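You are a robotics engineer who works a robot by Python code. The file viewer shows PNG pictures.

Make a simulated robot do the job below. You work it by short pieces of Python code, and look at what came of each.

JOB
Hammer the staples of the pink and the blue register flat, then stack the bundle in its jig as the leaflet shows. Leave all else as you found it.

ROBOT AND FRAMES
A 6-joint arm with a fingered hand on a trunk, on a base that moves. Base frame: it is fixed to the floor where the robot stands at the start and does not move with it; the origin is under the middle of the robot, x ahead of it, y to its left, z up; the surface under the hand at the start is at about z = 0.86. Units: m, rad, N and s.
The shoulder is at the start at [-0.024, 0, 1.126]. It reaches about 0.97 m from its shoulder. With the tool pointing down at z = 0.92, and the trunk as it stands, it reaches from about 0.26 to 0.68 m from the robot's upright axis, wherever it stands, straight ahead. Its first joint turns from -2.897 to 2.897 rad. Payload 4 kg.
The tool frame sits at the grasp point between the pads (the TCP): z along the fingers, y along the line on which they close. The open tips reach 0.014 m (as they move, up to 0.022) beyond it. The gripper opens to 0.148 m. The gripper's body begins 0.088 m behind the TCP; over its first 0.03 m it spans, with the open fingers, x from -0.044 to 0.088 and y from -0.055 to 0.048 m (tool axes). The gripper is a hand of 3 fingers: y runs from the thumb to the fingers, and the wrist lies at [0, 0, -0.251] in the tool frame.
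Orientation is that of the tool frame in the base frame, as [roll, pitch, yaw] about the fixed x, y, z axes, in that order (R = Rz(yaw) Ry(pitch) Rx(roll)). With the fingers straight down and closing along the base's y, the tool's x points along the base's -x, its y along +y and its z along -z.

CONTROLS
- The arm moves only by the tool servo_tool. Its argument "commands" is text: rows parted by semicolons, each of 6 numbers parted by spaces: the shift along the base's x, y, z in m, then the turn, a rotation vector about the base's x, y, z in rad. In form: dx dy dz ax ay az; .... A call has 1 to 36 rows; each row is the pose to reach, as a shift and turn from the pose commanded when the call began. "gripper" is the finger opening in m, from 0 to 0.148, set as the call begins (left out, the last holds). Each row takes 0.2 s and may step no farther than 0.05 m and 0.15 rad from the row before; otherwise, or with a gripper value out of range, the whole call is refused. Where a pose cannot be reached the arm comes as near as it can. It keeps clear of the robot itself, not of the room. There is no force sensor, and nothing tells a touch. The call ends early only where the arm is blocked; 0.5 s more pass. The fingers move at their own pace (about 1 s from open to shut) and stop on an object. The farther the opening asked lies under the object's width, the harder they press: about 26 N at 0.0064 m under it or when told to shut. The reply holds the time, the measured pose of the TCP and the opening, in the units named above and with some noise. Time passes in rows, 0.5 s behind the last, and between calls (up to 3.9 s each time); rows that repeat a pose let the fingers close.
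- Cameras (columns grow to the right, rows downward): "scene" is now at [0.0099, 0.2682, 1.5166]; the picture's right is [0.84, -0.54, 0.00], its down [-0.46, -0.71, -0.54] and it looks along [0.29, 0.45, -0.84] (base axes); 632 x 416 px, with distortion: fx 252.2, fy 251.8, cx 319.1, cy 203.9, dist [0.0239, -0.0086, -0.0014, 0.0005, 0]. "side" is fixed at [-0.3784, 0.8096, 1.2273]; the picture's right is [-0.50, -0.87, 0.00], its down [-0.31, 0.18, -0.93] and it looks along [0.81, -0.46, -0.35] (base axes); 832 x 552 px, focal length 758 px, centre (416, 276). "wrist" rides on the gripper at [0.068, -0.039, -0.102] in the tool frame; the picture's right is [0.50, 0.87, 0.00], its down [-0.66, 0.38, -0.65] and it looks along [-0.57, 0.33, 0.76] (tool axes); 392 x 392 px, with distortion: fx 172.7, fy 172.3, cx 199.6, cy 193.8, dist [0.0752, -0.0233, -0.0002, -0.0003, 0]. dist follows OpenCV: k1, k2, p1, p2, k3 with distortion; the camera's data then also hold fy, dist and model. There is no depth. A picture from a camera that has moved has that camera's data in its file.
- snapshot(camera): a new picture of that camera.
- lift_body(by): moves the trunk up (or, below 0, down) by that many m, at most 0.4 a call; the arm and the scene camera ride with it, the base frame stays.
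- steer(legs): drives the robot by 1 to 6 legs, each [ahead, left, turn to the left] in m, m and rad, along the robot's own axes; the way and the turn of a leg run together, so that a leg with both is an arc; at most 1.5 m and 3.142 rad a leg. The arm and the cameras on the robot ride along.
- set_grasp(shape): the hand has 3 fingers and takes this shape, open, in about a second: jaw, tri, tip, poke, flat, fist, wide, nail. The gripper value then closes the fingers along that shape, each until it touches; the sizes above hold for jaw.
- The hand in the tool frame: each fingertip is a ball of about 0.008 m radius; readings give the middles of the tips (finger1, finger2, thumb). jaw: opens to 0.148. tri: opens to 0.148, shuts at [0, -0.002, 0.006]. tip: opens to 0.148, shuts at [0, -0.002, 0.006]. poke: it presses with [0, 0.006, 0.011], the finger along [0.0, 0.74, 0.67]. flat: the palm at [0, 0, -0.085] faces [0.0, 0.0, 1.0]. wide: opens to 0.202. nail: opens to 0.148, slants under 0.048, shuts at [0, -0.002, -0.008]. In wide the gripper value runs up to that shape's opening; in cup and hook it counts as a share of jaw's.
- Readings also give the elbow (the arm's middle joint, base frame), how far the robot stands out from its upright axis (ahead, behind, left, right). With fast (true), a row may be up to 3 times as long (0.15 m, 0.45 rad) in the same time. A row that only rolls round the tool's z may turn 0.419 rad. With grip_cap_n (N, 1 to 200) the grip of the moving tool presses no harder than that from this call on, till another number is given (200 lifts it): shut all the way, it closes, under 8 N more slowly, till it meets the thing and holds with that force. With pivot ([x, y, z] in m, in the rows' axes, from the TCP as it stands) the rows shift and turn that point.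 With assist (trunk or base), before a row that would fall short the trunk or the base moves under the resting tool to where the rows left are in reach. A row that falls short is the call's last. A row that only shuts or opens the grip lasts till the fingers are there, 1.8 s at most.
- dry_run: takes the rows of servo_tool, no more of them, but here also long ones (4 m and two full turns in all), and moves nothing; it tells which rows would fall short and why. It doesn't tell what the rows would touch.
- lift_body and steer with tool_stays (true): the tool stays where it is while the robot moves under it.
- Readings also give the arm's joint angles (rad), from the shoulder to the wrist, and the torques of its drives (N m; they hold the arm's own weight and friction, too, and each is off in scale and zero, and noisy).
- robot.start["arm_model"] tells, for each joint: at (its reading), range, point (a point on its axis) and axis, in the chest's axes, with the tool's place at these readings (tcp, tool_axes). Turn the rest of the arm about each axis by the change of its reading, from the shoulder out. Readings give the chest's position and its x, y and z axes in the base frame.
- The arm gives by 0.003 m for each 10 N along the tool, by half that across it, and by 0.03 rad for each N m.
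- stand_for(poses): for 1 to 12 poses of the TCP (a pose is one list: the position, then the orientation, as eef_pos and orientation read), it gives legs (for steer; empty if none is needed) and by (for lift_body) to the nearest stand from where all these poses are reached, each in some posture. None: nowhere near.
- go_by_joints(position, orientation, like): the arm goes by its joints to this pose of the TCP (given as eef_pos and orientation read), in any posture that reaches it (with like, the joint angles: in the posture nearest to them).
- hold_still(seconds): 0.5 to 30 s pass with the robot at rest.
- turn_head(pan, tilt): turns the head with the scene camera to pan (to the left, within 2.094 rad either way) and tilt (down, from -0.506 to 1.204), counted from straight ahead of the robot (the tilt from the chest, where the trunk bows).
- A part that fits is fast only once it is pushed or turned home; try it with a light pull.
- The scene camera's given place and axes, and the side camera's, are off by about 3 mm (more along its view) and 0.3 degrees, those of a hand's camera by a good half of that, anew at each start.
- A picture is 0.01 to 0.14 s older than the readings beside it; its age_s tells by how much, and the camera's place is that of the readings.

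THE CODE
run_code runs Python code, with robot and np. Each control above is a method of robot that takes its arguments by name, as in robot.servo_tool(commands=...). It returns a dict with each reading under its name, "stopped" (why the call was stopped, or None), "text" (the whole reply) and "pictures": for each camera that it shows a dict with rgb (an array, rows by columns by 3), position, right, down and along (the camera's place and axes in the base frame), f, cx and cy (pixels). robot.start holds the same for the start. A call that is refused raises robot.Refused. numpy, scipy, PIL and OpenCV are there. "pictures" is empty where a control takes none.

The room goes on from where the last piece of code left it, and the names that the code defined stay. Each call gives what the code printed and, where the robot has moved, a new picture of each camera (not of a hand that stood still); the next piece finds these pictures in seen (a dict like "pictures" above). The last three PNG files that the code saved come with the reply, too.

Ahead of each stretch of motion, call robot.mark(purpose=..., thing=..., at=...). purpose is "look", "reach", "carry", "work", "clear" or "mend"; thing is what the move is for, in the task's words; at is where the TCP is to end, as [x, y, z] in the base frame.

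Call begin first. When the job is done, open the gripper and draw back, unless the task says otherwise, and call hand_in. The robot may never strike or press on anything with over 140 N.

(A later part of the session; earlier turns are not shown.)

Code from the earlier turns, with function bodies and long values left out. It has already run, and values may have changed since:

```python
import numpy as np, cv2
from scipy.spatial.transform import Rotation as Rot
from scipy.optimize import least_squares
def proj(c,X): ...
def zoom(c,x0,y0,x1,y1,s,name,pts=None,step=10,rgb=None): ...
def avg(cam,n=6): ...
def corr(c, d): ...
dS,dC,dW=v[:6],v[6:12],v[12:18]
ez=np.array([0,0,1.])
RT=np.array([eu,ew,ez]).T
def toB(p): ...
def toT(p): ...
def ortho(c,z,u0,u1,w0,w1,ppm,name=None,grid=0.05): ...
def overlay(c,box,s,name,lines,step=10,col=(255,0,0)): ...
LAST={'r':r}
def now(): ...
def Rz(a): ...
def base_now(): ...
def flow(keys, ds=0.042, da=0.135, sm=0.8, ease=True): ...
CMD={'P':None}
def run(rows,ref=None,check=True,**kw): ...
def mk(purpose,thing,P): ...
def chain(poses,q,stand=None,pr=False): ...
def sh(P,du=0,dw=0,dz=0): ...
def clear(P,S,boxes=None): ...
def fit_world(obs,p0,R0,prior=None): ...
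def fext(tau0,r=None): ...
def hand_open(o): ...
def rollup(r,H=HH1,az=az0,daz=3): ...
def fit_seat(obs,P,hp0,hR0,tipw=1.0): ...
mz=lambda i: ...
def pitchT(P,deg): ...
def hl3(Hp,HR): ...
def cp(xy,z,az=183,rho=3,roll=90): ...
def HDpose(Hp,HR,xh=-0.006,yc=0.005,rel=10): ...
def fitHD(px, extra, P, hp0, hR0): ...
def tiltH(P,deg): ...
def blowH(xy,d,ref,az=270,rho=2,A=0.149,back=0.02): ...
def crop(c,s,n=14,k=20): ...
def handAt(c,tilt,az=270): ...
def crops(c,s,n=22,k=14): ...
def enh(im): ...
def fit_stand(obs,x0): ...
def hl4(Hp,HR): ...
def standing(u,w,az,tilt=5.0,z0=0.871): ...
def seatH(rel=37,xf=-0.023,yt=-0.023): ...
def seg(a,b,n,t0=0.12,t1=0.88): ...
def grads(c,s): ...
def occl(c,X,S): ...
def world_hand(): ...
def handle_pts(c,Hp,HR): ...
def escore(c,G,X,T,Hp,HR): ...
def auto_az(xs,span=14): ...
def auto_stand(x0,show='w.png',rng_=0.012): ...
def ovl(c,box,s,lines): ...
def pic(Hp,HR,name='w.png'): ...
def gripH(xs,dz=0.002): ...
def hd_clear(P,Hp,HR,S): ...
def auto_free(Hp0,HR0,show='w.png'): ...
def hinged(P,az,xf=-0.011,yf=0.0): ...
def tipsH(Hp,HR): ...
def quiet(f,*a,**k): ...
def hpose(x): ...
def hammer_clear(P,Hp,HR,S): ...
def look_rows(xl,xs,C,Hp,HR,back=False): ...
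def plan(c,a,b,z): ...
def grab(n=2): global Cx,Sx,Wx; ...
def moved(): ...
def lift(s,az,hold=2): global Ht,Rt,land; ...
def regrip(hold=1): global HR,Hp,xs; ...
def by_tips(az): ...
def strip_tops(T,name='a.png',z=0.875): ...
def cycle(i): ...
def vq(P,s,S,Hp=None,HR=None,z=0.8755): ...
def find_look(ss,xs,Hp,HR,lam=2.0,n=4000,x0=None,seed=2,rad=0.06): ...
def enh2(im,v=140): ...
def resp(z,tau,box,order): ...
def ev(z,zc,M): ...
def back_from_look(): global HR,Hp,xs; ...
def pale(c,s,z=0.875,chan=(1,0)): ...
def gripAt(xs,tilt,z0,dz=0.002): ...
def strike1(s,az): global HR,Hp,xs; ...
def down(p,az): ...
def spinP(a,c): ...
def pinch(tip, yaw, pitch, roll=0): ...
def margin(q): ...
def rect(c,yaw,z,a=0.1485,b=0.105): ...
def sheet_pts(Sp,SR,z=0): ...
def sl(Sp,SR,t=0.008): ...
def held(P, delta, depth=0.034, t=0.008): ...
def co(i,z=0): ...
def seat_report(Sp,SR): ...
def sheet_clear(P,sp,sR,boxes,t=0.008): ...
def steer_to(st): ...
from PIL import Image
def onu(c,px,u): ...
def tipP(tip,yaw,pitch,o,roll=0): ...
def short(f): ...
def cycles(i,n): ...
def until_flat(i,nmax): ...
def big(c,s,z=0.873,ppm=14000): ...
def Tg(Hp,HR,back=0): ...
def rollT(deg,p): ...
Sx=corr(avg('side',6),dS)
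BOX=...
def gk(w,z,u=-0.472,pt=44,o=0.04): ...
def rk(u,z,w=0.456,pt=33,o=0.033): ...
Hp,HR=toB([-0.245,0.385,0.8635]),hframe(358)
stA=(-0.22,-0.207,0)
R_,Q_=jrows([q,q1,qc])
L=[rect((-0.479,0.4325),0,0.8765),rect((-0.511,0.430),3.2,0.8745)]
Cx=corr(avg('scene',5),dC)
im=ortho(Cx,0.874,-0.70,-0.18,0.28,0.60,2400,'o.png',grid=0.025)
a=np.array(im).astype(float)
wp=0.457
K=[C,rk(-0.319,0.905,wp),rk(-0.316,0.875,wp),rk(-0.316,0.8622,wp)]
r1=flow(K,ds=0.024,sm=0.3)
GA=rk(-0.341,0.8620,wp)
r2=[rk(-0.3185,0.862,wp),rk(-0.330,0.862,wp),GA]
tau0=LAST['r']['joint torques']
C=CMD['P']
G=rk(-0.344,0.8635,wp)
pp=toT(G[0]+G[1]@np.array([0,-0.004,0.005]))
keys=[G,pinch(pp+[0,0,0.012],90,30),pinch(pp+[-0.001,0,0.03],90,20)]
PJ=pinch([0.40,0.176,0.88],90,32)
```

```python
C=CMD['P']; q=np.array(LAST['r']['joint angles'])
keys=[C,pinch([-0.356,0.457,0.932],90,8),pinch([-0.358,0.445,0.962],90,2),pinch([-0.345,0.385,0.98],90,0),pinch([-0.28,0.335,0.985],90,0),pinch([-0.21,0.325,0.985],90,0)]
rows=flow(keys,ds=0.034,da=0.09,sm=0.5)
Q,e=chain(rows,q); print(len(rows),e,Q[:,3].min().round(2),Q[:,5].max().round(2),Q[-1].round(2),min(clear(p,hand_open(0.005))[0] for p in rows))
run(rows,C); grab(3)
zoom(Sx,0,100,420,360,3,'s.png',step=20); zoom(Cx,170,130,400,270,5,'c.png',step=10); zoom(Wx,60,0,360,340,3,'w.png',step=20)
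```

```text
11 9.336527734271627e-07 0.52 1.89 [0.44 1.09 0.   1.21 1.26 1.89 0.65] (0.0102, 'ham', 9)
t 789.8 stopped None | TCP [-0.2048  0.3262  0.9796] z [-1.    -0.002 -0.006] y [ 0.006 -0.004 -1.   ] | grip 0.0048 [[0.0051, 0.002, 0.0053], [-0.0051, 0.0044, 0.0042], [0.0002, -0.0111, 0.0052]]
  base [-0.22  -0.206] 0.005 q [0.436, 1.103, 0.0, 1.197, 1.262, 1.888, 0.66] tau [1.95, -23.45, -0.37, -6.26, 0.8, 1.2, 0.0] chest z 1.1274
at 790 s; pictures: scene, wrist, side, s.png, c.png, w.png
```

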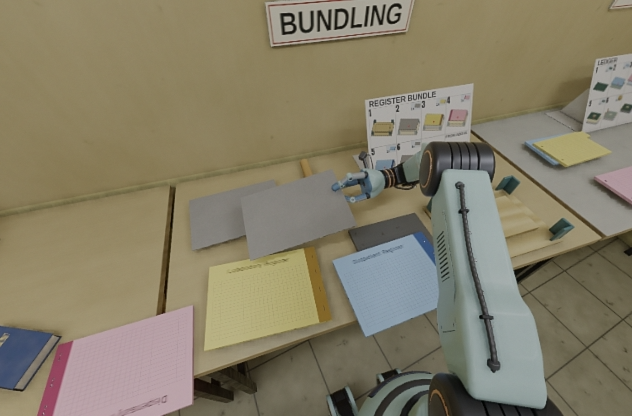

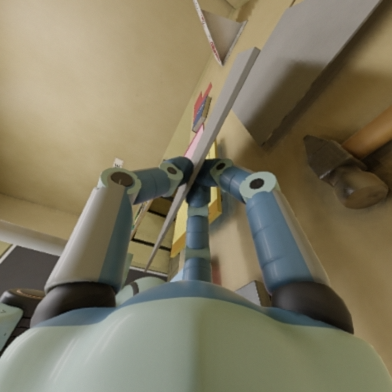

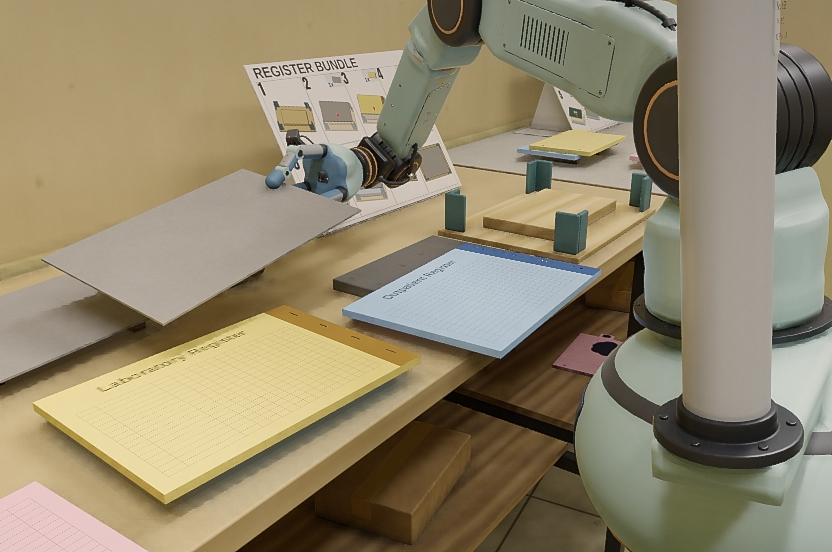

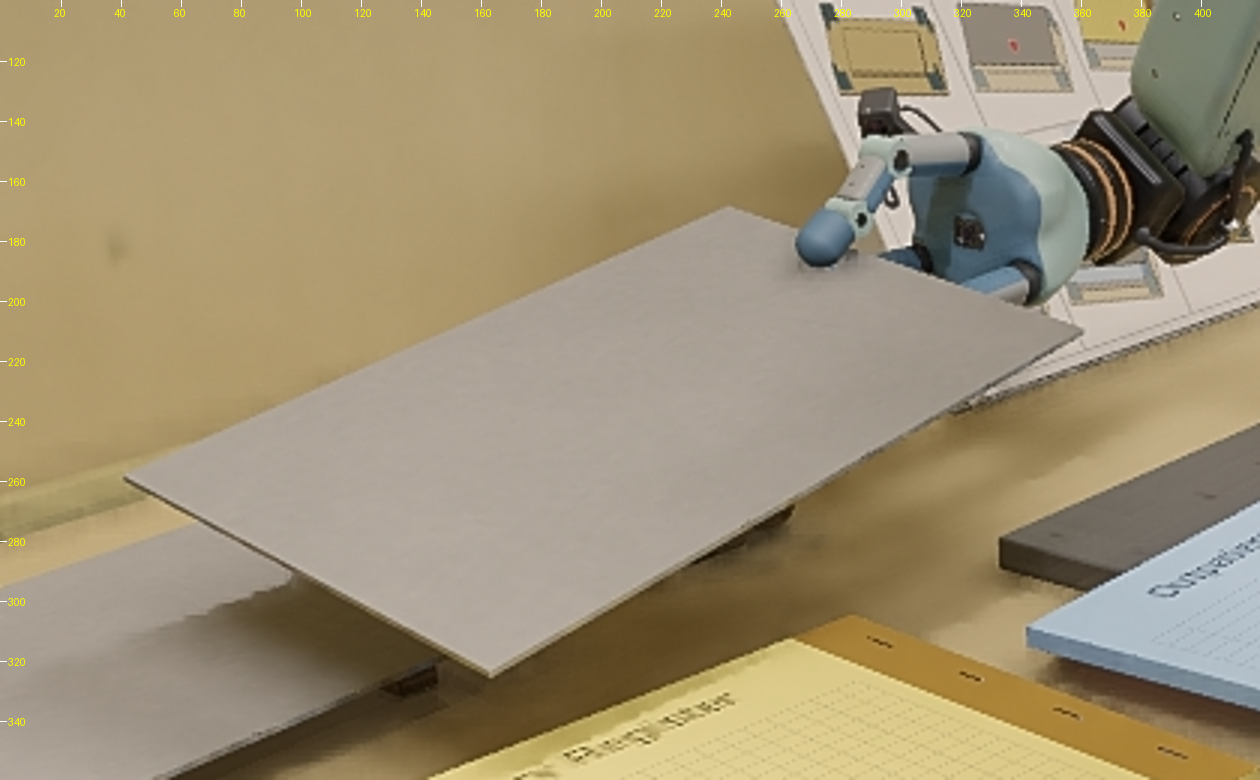

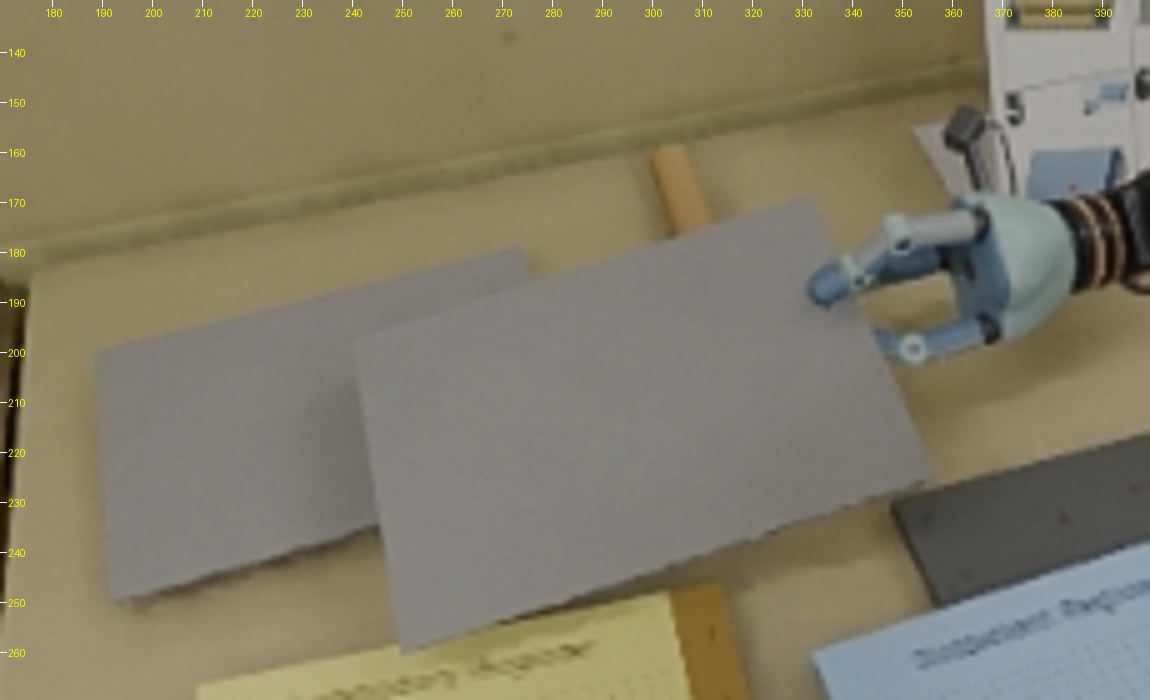

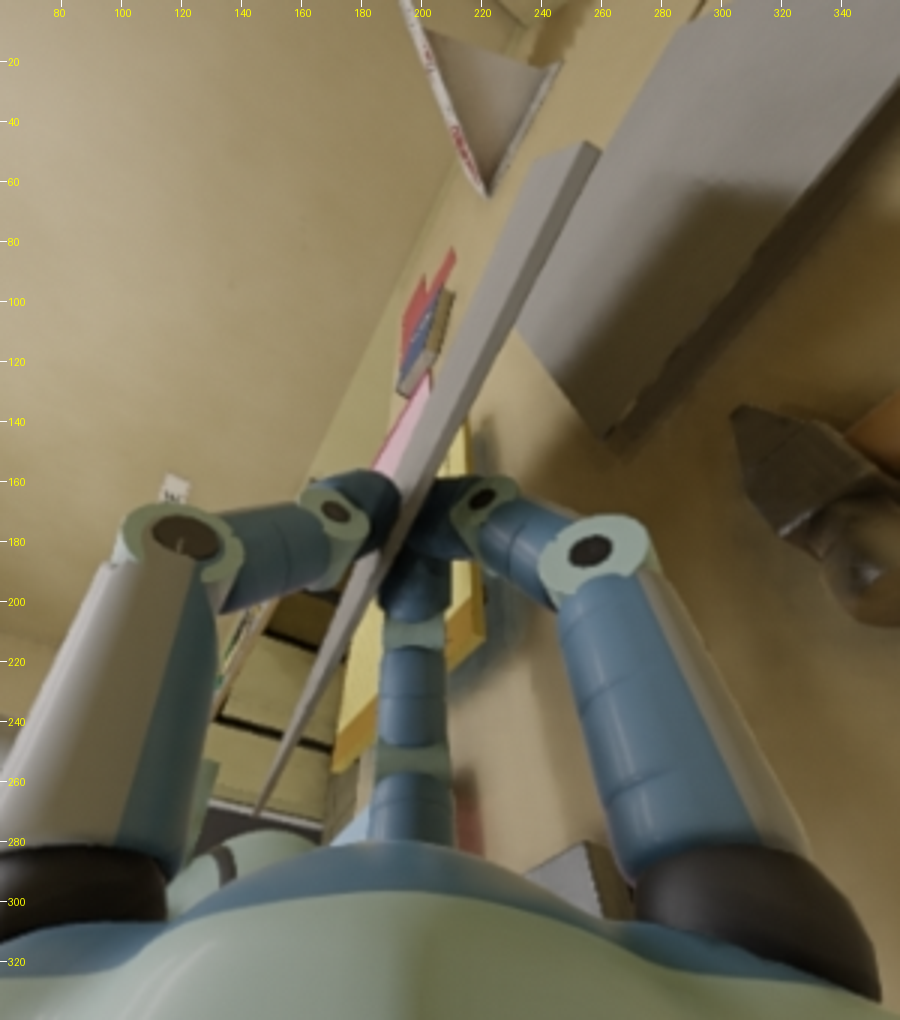

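```python
def sideZ(c,dz=0.004):
    c=dict(c); c['position']=np.array(c['position'])+ez*dz; return c
Sz=sideZ(Sx)
BL,FLc,FR,BR=(-0.1485,0.105,0),(-0.1485,-0.105,0),(0.1485,-0.105,0),(0.1485,0.105,0)
obsS=[(Sz,BL,(41.3,258.5),1),(Sz,FLc,(163.5,324),1),(Sz,FR,(360.5,209.5),1),(Sz,BR,(243,168.3),1)]
obsC=[(Cx,BL,(240,197.5),1),(Cx,FLc,(249.8,259.5),1),(Cx,FR,(356,225),1),(Cx,BR,(331,168.8),1)]
obsW=[(Wx,BR,(254,46.5),1),(Wx,FR,(145,270),1),(Wx,BL,(237,52.5),1)]
for o in (obsS,obsC,obsS+obsW,obsS+obsC+obsW):
    Sp,SR,res=fit_world(o,toB([-0.34,0.30,0.97]),RT); print(res,toT(Sp).round(4),np.degrees(Rot.from_matrix(RT.T@SR).as_euler('xyz')).round(1))
P=now(); print([(SR.T@(P[0]+P[1]@np.array(t)-Sp)).round(4) for t in LAST['r']['fingertips']])
sp_,sR_=P[1].T@(Sp-P[0]),P[1].T@SR
print(sheet_clear(P,sp_,sR_,BOX,0.003),[np.round(p,3).tolist() for p in sl(Sp,SR,0.003)[1][:4]])
def posts(z):
    return [[(0.1145,0.076,z),(0.1145,0.041,z),(0.15,0.041,z)],[(0.4205,0.076,z),(0.4205,0.041,z),(0.385,0.041,z)],[(0.1145,0.225,z),(0.1145,0.26,z),(0.15,0.26,z)],[(0.4205,0.225,z),(0.4205,0.26,z),(0.385,0.26,z)]]
overlay(Sz,(430,145,670,275),5,'s.png',posts(0.922)+[[(0.153,0.08,0.878),(0.381,0.08,0.878),(0.381,0.22,0.878),(0.153,0.22,0.878),(0.153,0.08,0.878)]],step=20)
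```

```text
[ 0.2 -0.  -0.1  0.   0.3  0.  -0.3  0. ] [-0.3437  0.2988  0.9646] [ 6.9 -9.3 -1.4]
[-0.1 -0.1  0.1  0.2 -0.2 -0.2  0.3  0.1] [-0.3397  0.3063  0.9592] [ 7.1 -8.6 -1.3]
[ 1.   0.3 -0.5 -0.6 -0.2  1.6  0.   2.3 -0.6 -0.6 -0.7  0.4  0.2  0.1] [-0.3415  0.3016  0.9623] [ 6.6 -8.9 -1.4]
[ 1.2  0.2 -0.6 -0.7 -0.2  1.5  0.2  2.1 -0.4  0.5 -0.7  1.1 -0.   0.4
  0.5  0.5 -0.5 -0.8 -0.8  0.5  0.4 -0.1] [-0.3412  0.3018  0.9623] [ 6.6 -8.9 -1.5]
[array([ 0.1311,  0.0322, -0.0089]), array([ 0.1322,  0.0218, -0.0103]), array([0.1333, 0.0288, 0.0045])]
[(0.0434, 'yel', 0), (0.0628, 'greyA', 5)] [[-0.488, 0.202, 0.924], [-0.195, 0.194, 0.971], [-0.193, 0.403, 0.994], [-0.487, 0.41, 0.948]]
at 790 s; pictures: s.png
```

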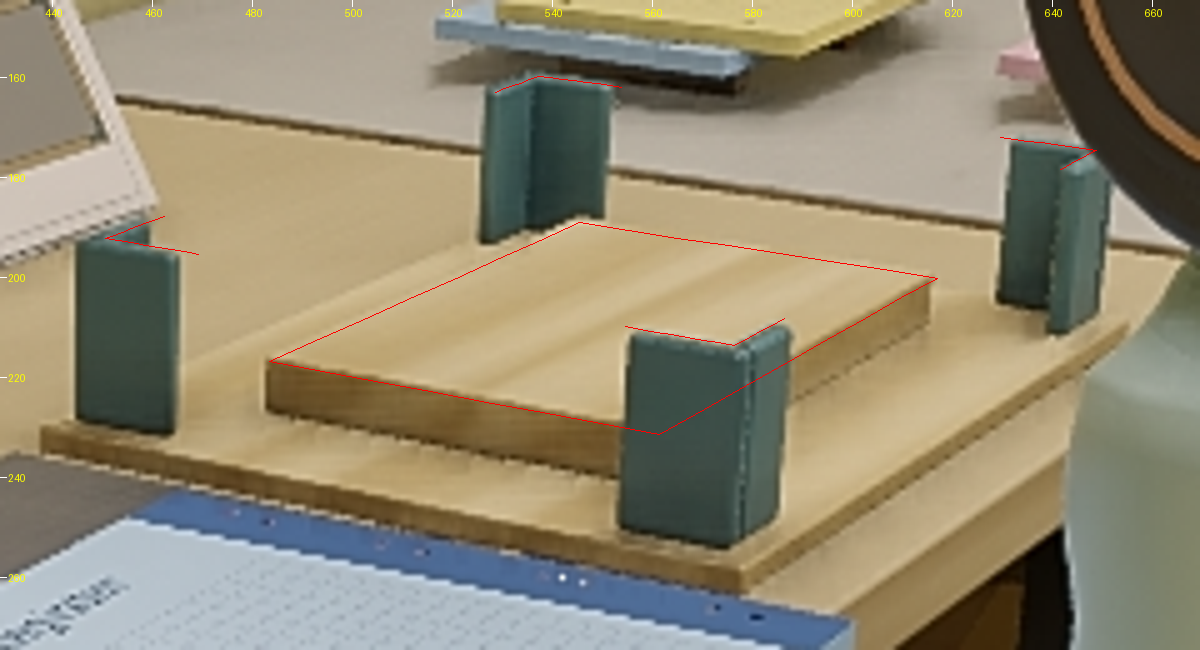

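```python
def handFor(Sp,SR,sp,sR):
    R=SR@sR.T; return Sp-R@sp,R
def sheetAt(edge_u,w,z,slope,yaw=0):
    # board held at its right end: low left edge (top face) at edge_u,w,z
    SR=RT@Rot.from_euler('xyz',[0,-slope,yaw],degrees=True).as_matrix(); return toB([edge_u,w,z])+SR@np.array([0.1485,0,0]),SR
stJ=(0.43,-0.355,0); b0=toT(base_now()[0]); d=np.array(stJ[:2])-b0[:2]
HV=handFor(*sheetAt(0.121,0.1505,0.958,8.5),sp_,sR_); print(toT(HV[0]))
C=CMD['P']; T=sh(HV,-d[0],-d[1],0); rows=flow([C,T],ds=0.03,da=0.08)
q=np.array(LAST['r']['joint angles']); Q,e=chain(rows,q); print(e,Q[-1].round(2),len(rows),toT(T[0]).round(3))
mk('carry','grey board',PJ)
run(rows,C); steer_to(stJ); grab(4); Cx=corr(avg('scene',4),dC)
P=now(); Sp,SR=P[0]+P[1]@sp_,P[1]@sR_
overlay(sideZ(Sx),(420,100,700,275),4,'s.png',posts(0.922)+sl(Sp,SR,0.003),step=20)
overlay(Cx,(170,140,400,290),5,'c.png',posts(0.922)+sl(Sp,SR,0.003),step=10)
overlay(Wx,(60,0,392,340),3,'w.png',posts(0.922)+sl(Sp,SR,0.003),step=20)
```

```text
[0.40425237 0.17789493 0.99307107]
9.590740568388156e-08 [0.37 1.04 0.   1.3  1.3  1.85 0.75] 2 [-0.246  0.327  0.993]
t 790.6 stopped None | TCP [-0.2476  0.3269  0.9908] z [-1.    -0.015  0.003] y [-0.001 -0.118 -0.993] | grip 0.0049 [[0.0051, 0.002, 0.0053], [-0.0051, 0.0044, 0.0042], [0.0002, -0.0111, 0.0052]]
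  base [-0.22  -0.206] 0.005 q [0.372, 1.045, 0.0, 1.292, 1.293, 1.848, 0.752] tau [2.34, -22.15, -0.11, -6.13, 0.72, 1.22, 0.02] chest z 1.1274
t 796.9 stopped None | TCP [0.3912 0.1796 0.991 ] z [-1.    -0.025  0.004] y [-0.001 -0.119 -0.993] | grip 0.0049 [[0.0051, 0.002, 0.0053], [-0.0051, 0.0044, 0.0042], [0.0002, -0.0111, 0.0052]]
  base [ 0.421 -0.352] 0.007 q [0.372, 1.045, 0.0, 1.29, 1.293, 1.848, 0.75] tau [1.19, -22.83, -0.3, -5.86, 0.77, 1.22, 0.04] chest z 1.128
at 797 s; pictures: scene, wrist, side, s.png, c.png, w.png
```

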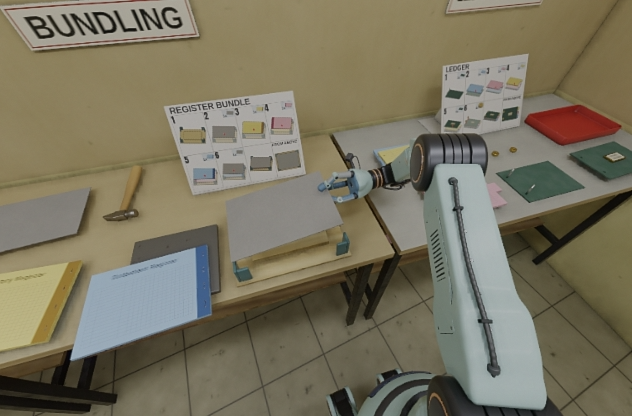

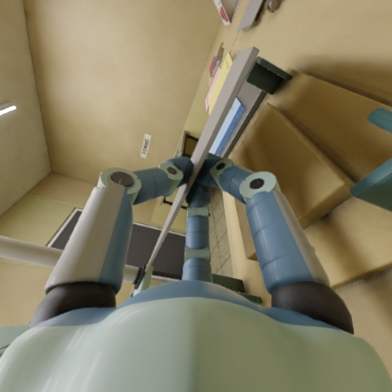

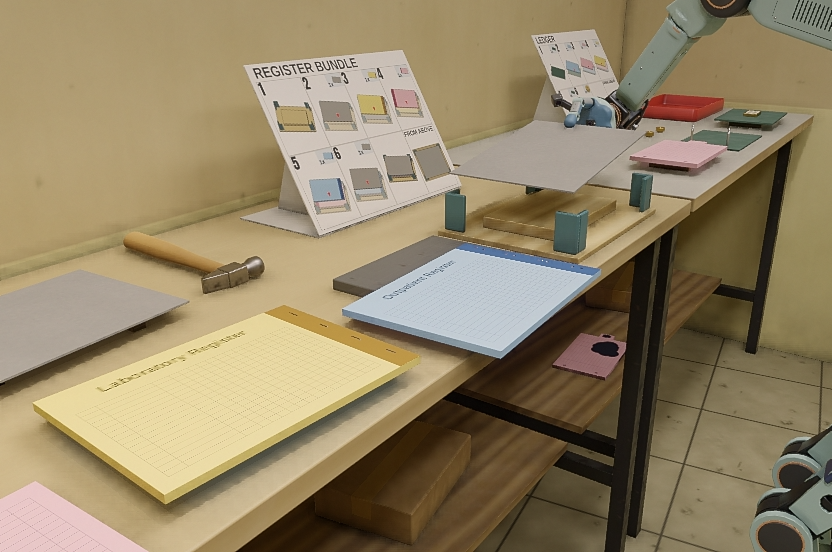

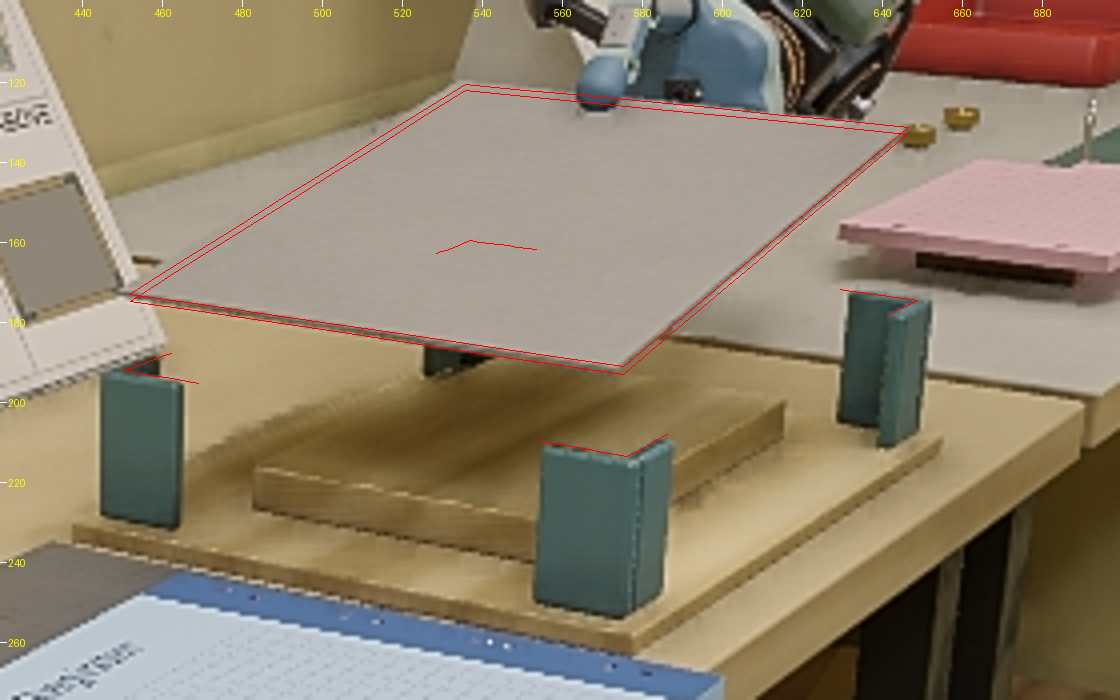

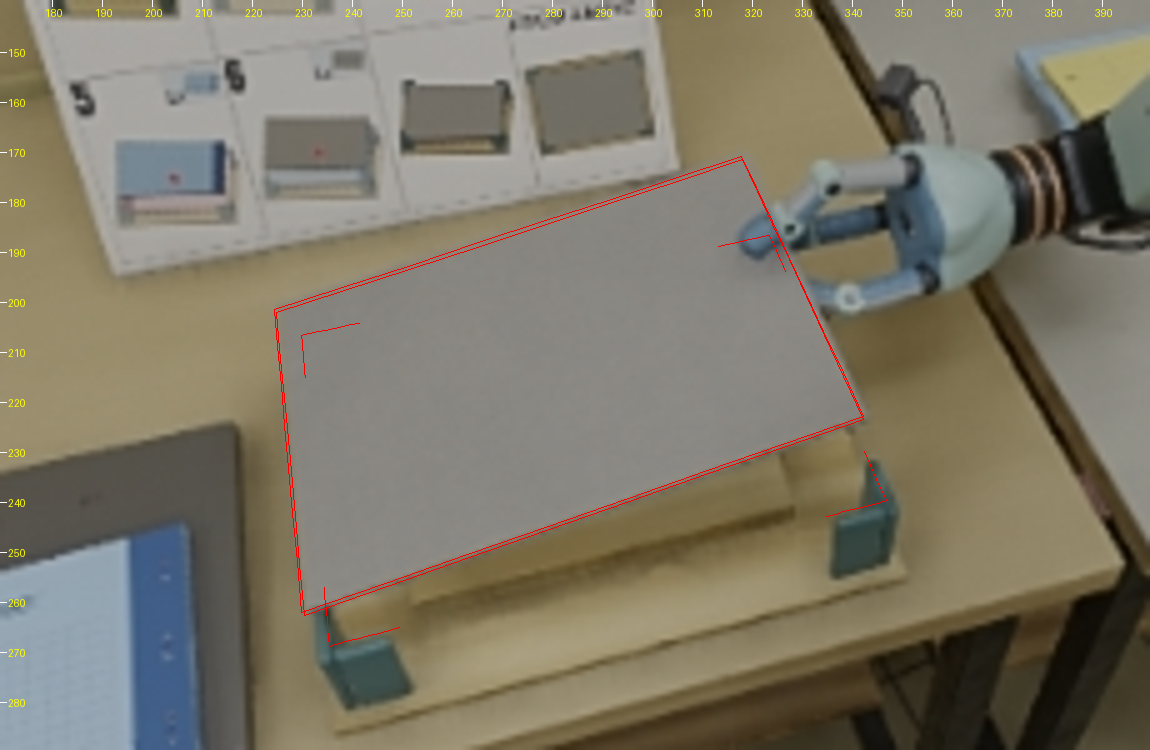

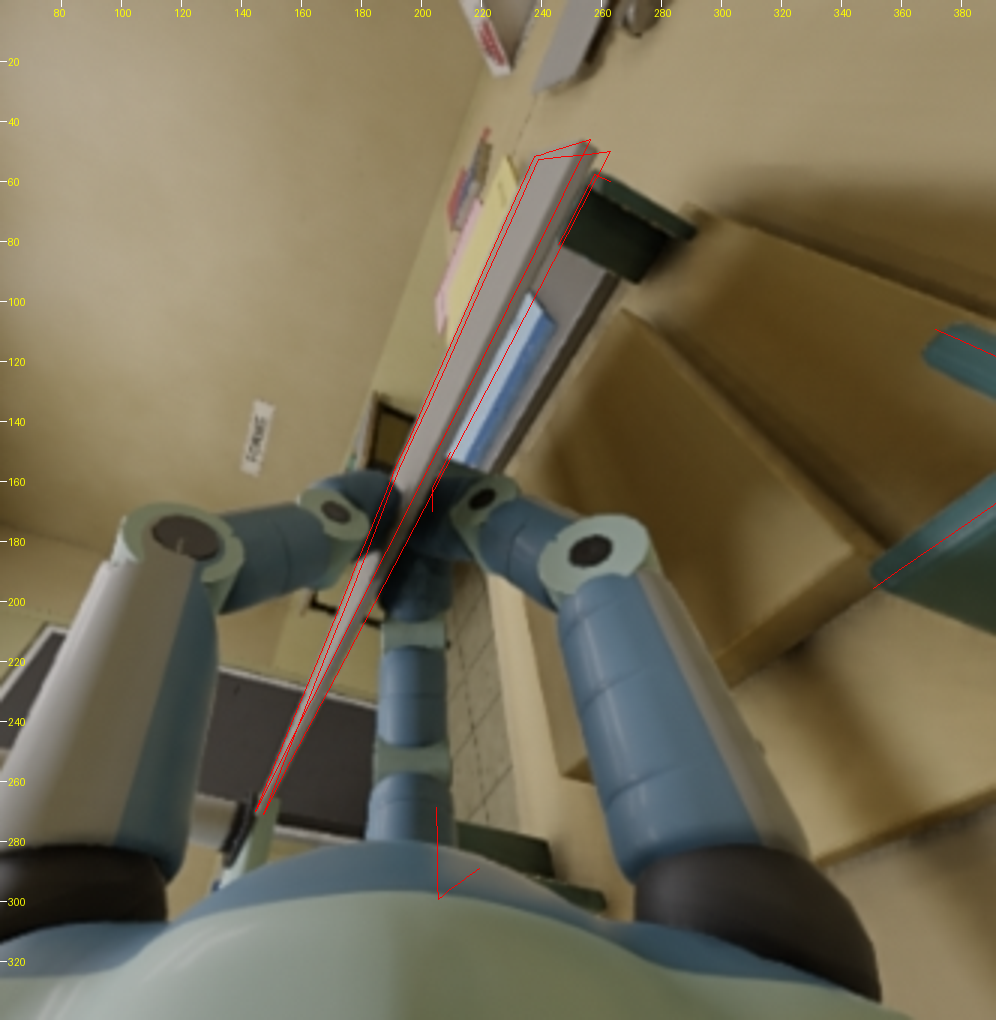

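```python
grab(8); Cx=corr(avg('scene',8),dC); Sz=sideZ(Sx)
def tiles(c,boxes,s,name,gam=0.7):
    ims=[]
    for b in boxes:
        zoom(c,*b,s,name,step=5 if s>=8 else 10); ims.append(np.array(Image.open(name).convert('RGB')))
    H=max(i.shape[0] for i in ims); ims=[np.pad(i,((0,H-i.shape[0]),(0,6),(0,0))) for i in ims]
    a=np.concatenate(ims,1); Image.fromarray((255*(a/255)**gam).astype('u1')).save(name)
tiles(Sx,[(440,165,475,235),(548,185,593,258),(622,165,658,215)],11,'s.png')
tiles(Wx,[(240,45,300,105),(335,95,392,215),(200,265,270,310)],7,'w.png')
tiles(Cx,[(226,252,258,288),(330,222,356,260)],20,'c.png')
```

```text
at 797 s; pictures: s.png, w.png, c.png
```

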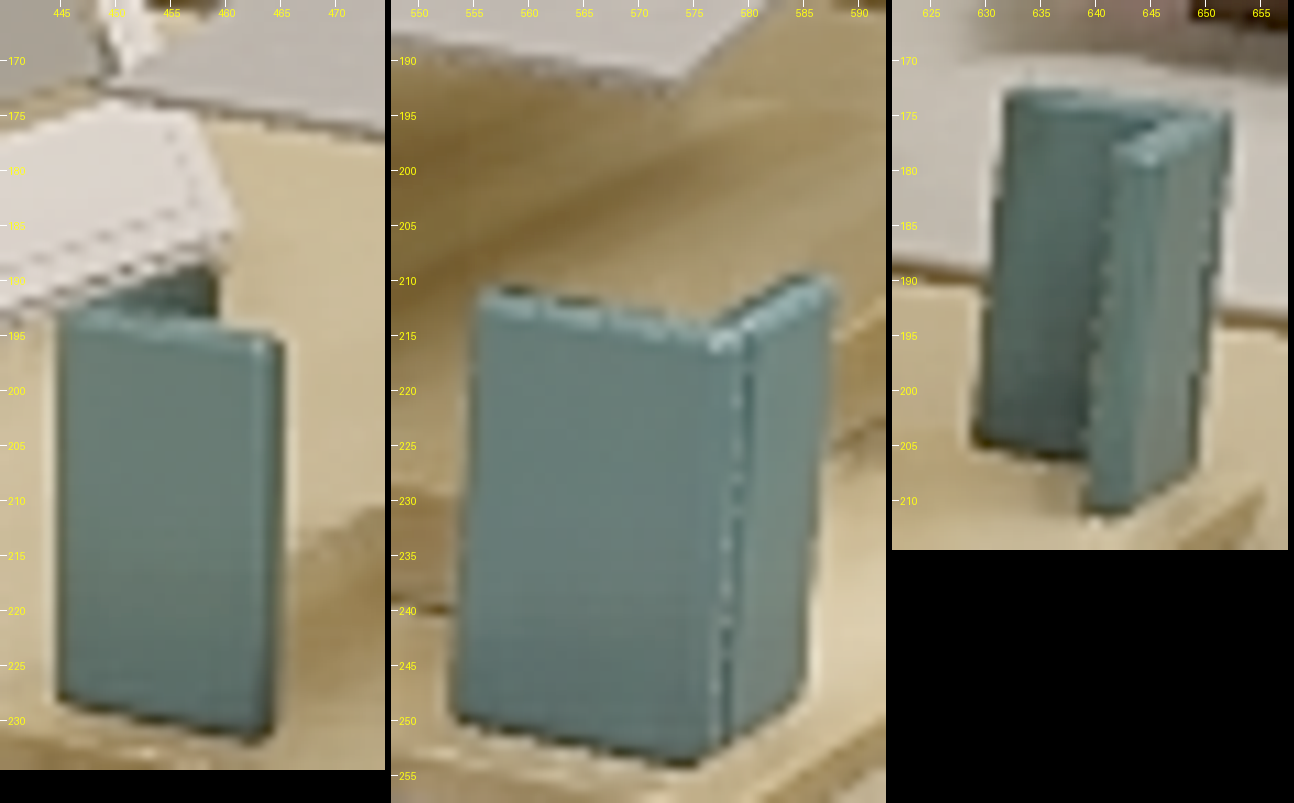

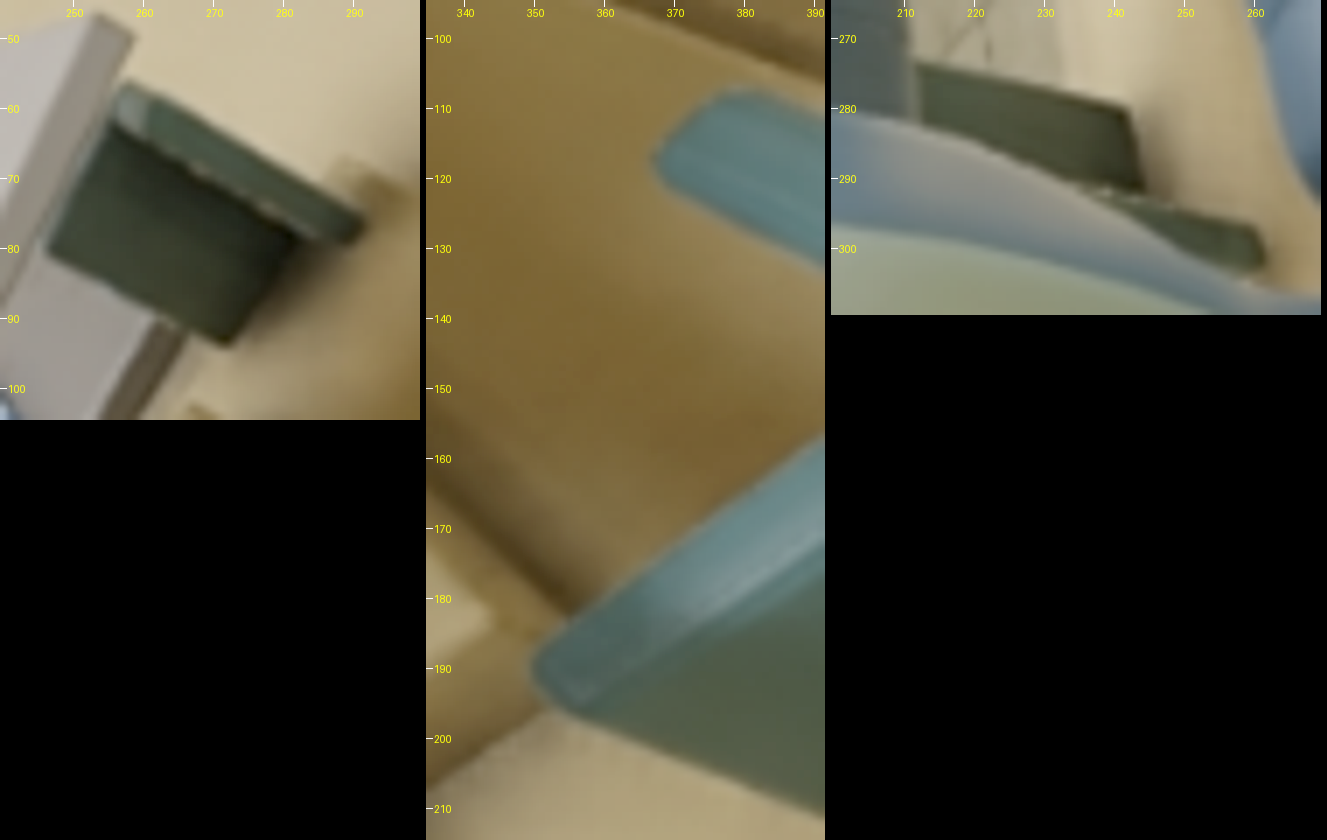

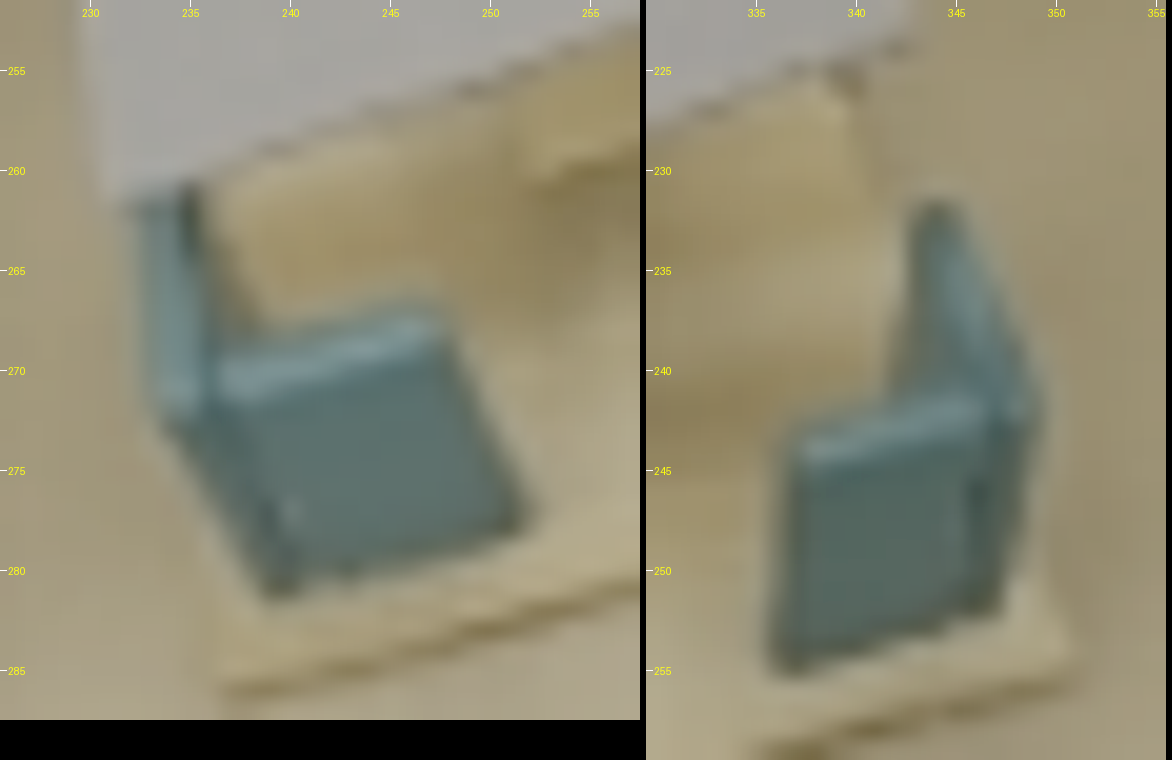

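```python
JO=[('S',-1,1,'oo',0,(444.6,228.3)),('S',-1,1,'oo',1,(444.8,192.8)),('S',-1,1,'oe',0,(463,232.3)),('S',-1,1,'ie',1,(465.3,195)),('S',-1,1,'ei',1,(459.3,188.5)),
('S',-1,-1,'oe',0,(552.7,250.2)),('S',-1,-1,'oe',1,(555.2,211.3)),('S',-1,-1,'oo',0,(575.5,254.5)),('S',-1,-1,'oo',1,(577.8,215.7)),('S',-1,-1,'eo',0,(585,247.7)),('S',-1,-1,'eo',1,(587.7,210)),
('S',1,-1,'ie',0,(628.6,205.3)),('S',1,-1,'ie',1,(631.7,173.3)),('S',1,-1,'ei',0,(638.7,211.3)),('S',1,-1,'ei',1,(641.5,178.3)),('S',1,-1,'oo',1,(652.3,175)),('S',1,-1,'oo',0,(649.3,207)),
('C',-1,-1,'oo',1,(232.9,272.5)),('C',-1,-1,'oo',0,(238.5,281.8)),('C',-1,-1,'eo',0,(252.3,278.2)),('C',-1,-1,'ei',1,(247.2,266.3)),
('C',1,-1,'eo',0,(335.5,255.6)),('C',1,-1,'ei',1,(336.2,242.7)),('C',1,-1,'oo',1,(349.4,242.5)),('C',1,-1,'oo',0,(347.2,252.2)),('C',1,-1,'oe',1,(345.2,231.3)),
('W',-1,1,'ie',1,(246.3,80.3)),('W',-1,1,'ie',0,(272,94.5)),('W',-1,1,'eo',0,(292,76)),('W',-1,1,'ei',0,(289,80)),
('W',1,1,'ei',1,(366,119)),('W',1,1,'eo',1,(378,106)),('W',1,1,'ie',1,(348.5,189)),('W',1,1,'oe',1,(355,197))]
cams={'S':Sz,'C':Cx,'W':Wx}
def jpt(x,sx,sy,k,top):
    cu,cw,yw,a,b,t,l,z0,z1=x[:9]; d={'i':0,'o':t,'e':-l}
    p=Rz(yw)@np.array([sx*(a+d[k[0]]),sy*(b+d[k[1]]),0]); return np.array([cu+p[0],cw+p[1],z1 if top else z0])
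def fj(x):
    o={'S':x[9:12],'C':x[12:15],'W':x[15:18]}
    r=[(proj(cams[c],toB(jpt(x,sx,sy,k,tp_)+o[c]))[0]-np.array(px))/{'S':0.4,'C':0.4,'W':1.2}[c] for c,sx,sy,k,tp_,px in JO]
    return np.r_[np.concatenate(r),x[9:12]/0.0025,x[12:15]/0.0025,x[15:18]/0.0012]
o=least_squares(fj,np.r_[0.267,0.15,0,0.153,0.11,0.006,0.03,0.858,0.92,np.zeros(9)],loss='soft_l1',x_scale=0.001); XJ=o.x
print(XJ[:9].round(4),np.degrees(XJ[2]).round(2),XJ[9:].round(4)); print(o.fun.round(1))
obsS=[(Sz,BL,(449.3,172),1),(Sz,FLc,(573.7,192.2),1)]
obsC=[(Cx,FLc,(230.3,262),1),(Cx,FR,(343.3,223.5),1)]
P=now(); Sp,SR=P[0]+P[1]@sp_,P[1]@sR_
for c,m,px,_ in obsS+obsC: print(proj(c,Sp+SR@np.array(m))[0].round(1),px)
tiles(Cx,[(215,190,240,212),(305,160,330,182)],20,'c.png'); tiles(Sx,[(525,112,550,132),(635,122,660,142)],20,'s.png')
print(toT(Sp).round(4),np.degrees(Rot.from_matrix(RT.T@SR).as_euler('xyz')).round(1))
```

```text
[0.2647 0.1478 0.0002 0.152  0.1091 0.0062 0.0296 0.8638 0.9232] 0.01 [-0.0019  0.0029 -0.0002  0.0006  0.0017  0.0003  0.0002 -0.001  -0.    ]
[-0.7 -0.5 -0.2  0.1 -0.4 -1.1  0.9  0.6  1.5  1.   0.2 -0.6  0.1  1.1
 -1.4 -0.2  0.2 -0.3 -0.3  1.   0.6  0.3 -0.4 -0.4 -0.1 -1.  -0.4  0.
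  1.2 -0.2  0.7 -0.4 -0.7  1.   0.3 -0.9  0.4  0.4 -0.9  0.4 -0.4 -0.1
  1.3 -0.1  0.3  0.6 -0.5 -2.2  0.6  0.6 -1.2  0.4 -0.3 -0.1  0.5  0.2
  0.7  0.   0.8  0.2 -0.1 -1.2 -0.1  0.2 -0.6  0.1  0.4  0.  -0.7  1.1
 -0.1  0.3  0.7  0.1  0.2 -0.8 -0. ]
[452.4 173.5] (449.3, 172)
[575.8 191.7] (573.7, 192.2)
[230.4 262.6] (230.3, 262)
[342.7 223.2] (343.3, 223.5)
[0.2552 0.1504 0.9779] [-0.1 -8.5  0.8]
at 797 s; pictures: c.png, s.png
```

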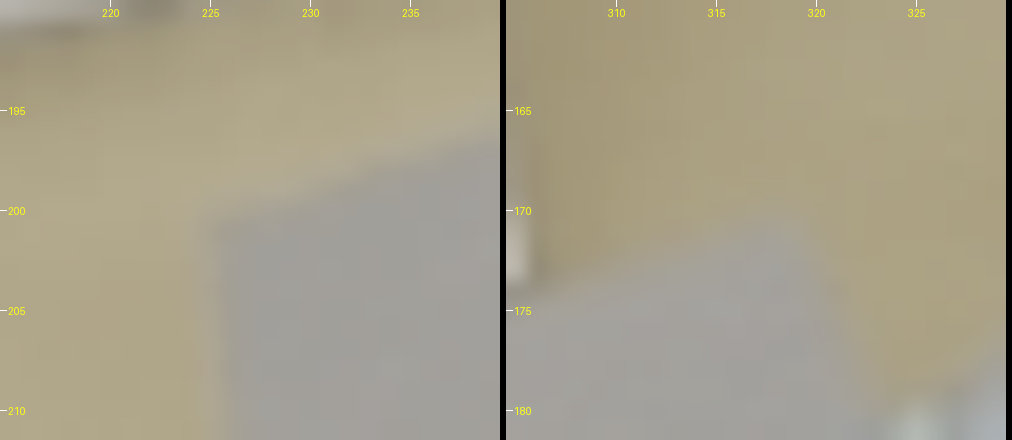

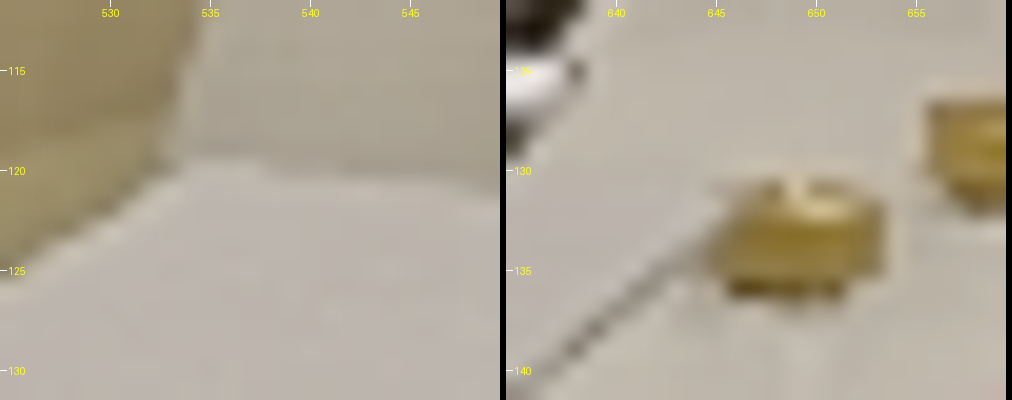

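```python
def shifted(c,o):
    c=dict(c); c['position']=np.array(c['position'])-RT@np.array(o); return c
oS,oC,oW=XJ[9:12],XJ[12:15],XJ[15:18]
def cams3(): return shifted(sideZ(Sx),oS),shifted(Cx,oC),shifted(Wx,oW)
S_,C_,W_=cams3()
obs=[(S_,BL,(449.3,172),1),(S_,FLc,(573.7,192.2),1),(S_,BR,(534.5,119.3),1),(S_,FR,(646,131.5),.5),(C_,FLc,(230.3,262),1),(C_,FR,(343.3,223.5),1),(C_,BL,(224.7,200.3),1),(C_,BR,(318.8,169.8),1),(W_,BR,(253,46.3),.4),(W_,FR,(145,270),.3)]
Sp,SR,res=fit_world(obs,Sp,SR); print(res,toT(Sp).round(4),np.degrees(Rot.from_matrix(RT.T@SR).as_euler('xyz')).round(2))
P=now(); sp_,sR_=P[1].T@(Sp-P[0]),P[1].T@SR
print([(SR.T@(P[0]+P[1]@np.array(t)-Sp)).round(4) for t in LAST['r']['fingertips']])
PO=[(S_,-1,1,1,(482.7,216.7),1),(S_,-1,1,0,(482.5,226.8),1),(S_,1,-1,1,(615.3,200.3),1),(S_,1,-1,0,(615.3,210),1),(S_,1,1,1,(545,189),1),(W_,-1,1,1,(267.5,103),.4),(W_,1,1,1,(343,183),.4),(C_,-1,-1,0,(252,260.5),1),(C_,1,-1,0,(328,243),1)]
f=lambda x:np.concatenate([w*(proj(c,toB([XJ[0]+x[4]+sx*x[0],XJ[1]+x[5]+sy*x[1],x[2+tp_]]))[0]-np.array(px)) for c,sx,sy,tp_,px,w in PO])
o=least_squares(f,[0.114,0.07,0.863,0.883,0,0],x_scale=0.001); print(o.x.round(4),o.fun.round(1))
```

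```text
[ 0.7 -0.1 -0.6 -0.2 -0.   0.7 -0.6  0.5  0.5 -0.3 -0.5 -0.8  0.1  0.4
 -0.3  0.4 -0.6 -0.   0.2  0.5] [0.2556 0.1508 0.9788] [ 0.77 -8.38  0.71]
[array([ 0.1306,  0.0317, -0.0099]), array([ 0.1316,  0.0213, -0.0111]), array([0.1328, 0.0286, 0.0036])]
[ 0.1138  0.0684  0.8634  0.8803 -0.001   0.0002] [ 0.   0.2 -0.  -0.1 -0.2 -0.4 -1.  -0.9  0.1  0.1 -0.3 -0.1  0.3  0.1
  0.7  2.3 -0.   0.2]
at 797 s; pictures: none, as the robot has not moved
```

```python
JC=XJ[:2].copy(); a_,b_=0.152,0.109
def posts(z=0.923): return [[(JC[0]+sx*a_,JC[1]+sy*(b_-0.03),z),(JC[0]+sx*a_,JC[1]+sy*b_,z),(JC[0]+sx*(a_-0.03),JC[1]+sy*b_,z)] for sx in(-1,1) for sy in (-1,1)]
for k in [k for k in BOX if k[0]=='p' and k[1] in 'NF']: BOX.pop(k)
for sx,nx in((-1,'L'),(1,'R')):
    for sy,ny in((-1,'N'),(1,'F')):
        U=sorted([JC[0]+sx*a_,JC[0]+sx*(a_+0.0062)]); V=sorted([JC[1]+sy*(b_-0.03),JC[1]+sy*(b_+0.0062)]); BOX['p'+ny+nx+'a']=(*U,*V,0.923)
        U=sorted([JC[0]+sx*(a_-0.03),JC[0]+sx*a_]); V=sorted([JC[1]+sy*b_,JC[1]+sy*(b_+0.0062)]); BOX['p'+ny+nx+'b']=(*U,*V,0.923)
BOX['jigbase']=(0.098,0.432,0.024,0.272,0.8635); BOX['plat']=(0.150,0.378,0.079,0.217,0.882); BOX.pop('greyA',None)
C=CMD['P']; P=now(); eP=(C[0]-P[0],C[1]@P[1].T); print((RT.T@eP[0]).round(4),np.degrees(Rot.from_matrix(eP[1]).as_rotvec()).round(2))
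def cmdFor(P_): return P_
HV=handFor(*sheetAt(0.1178,JC[1],0.932,8.4),sp_,sR_)
run(flow([C,HV],ds=0.014),C); grab(4); Cx=corr(avg('scene',4),dC); S_,C_,W_=cams3()
P=now(); Sp,SR=P[0]+P[1]@sp_,P[1]@sR_; print(toT(Sp).round(4),np.degrees(Rot.from_matrix(RT.T@SR).as_euler('xyz')).round(2),[np.round(p,4).tolist() for p in sl(Sp,SR,0.003)[0][:4]])
overlay(S_,(430,130,670,270),5,'s.png',posts()+sl(Sp,SR,0.003)[:1],step=20)
overlay(C_,(210,165,360,290),8,'c.png',posts()+sl(Sp,SR,0.003)[:1],step=10)
```

```text
[0. 0. 0.] [0. 0. 0.]
t 797.9 stopped None | TCP [0.3999 0.1767 0.965 ] z [-1.   -0.01 -0.  ] y [ 0.002 -0.131 -0.991] | grip 0.0049 [[0.0051, 0.002, 0.0053], [-0.0051, 0.0044, 0.0042], [0.0002, -0.0111, 0.0052]]
  base [ 0.421 -0.352] 0.007 q [0.389, 1.094, 0.0, 1.276, 1.283, 1.84, 0.73] tau [1.75, -23.19, -0.28, -5.44, 0.7, 1.15, -0.03] chest z 1.128
[0.2639 0.1497 0.9525] [ 0.08 -8.62 -0.02] [[0.1171, 0.0448, 0.9301], [0.4107, 0.0447, 0.9746], [0.4108, 0.2547, 0.9749], [0.1171, 0.2548, 0.9304]]
at 798 s; pictures: scene, wrist, side, s.png, c.png
```

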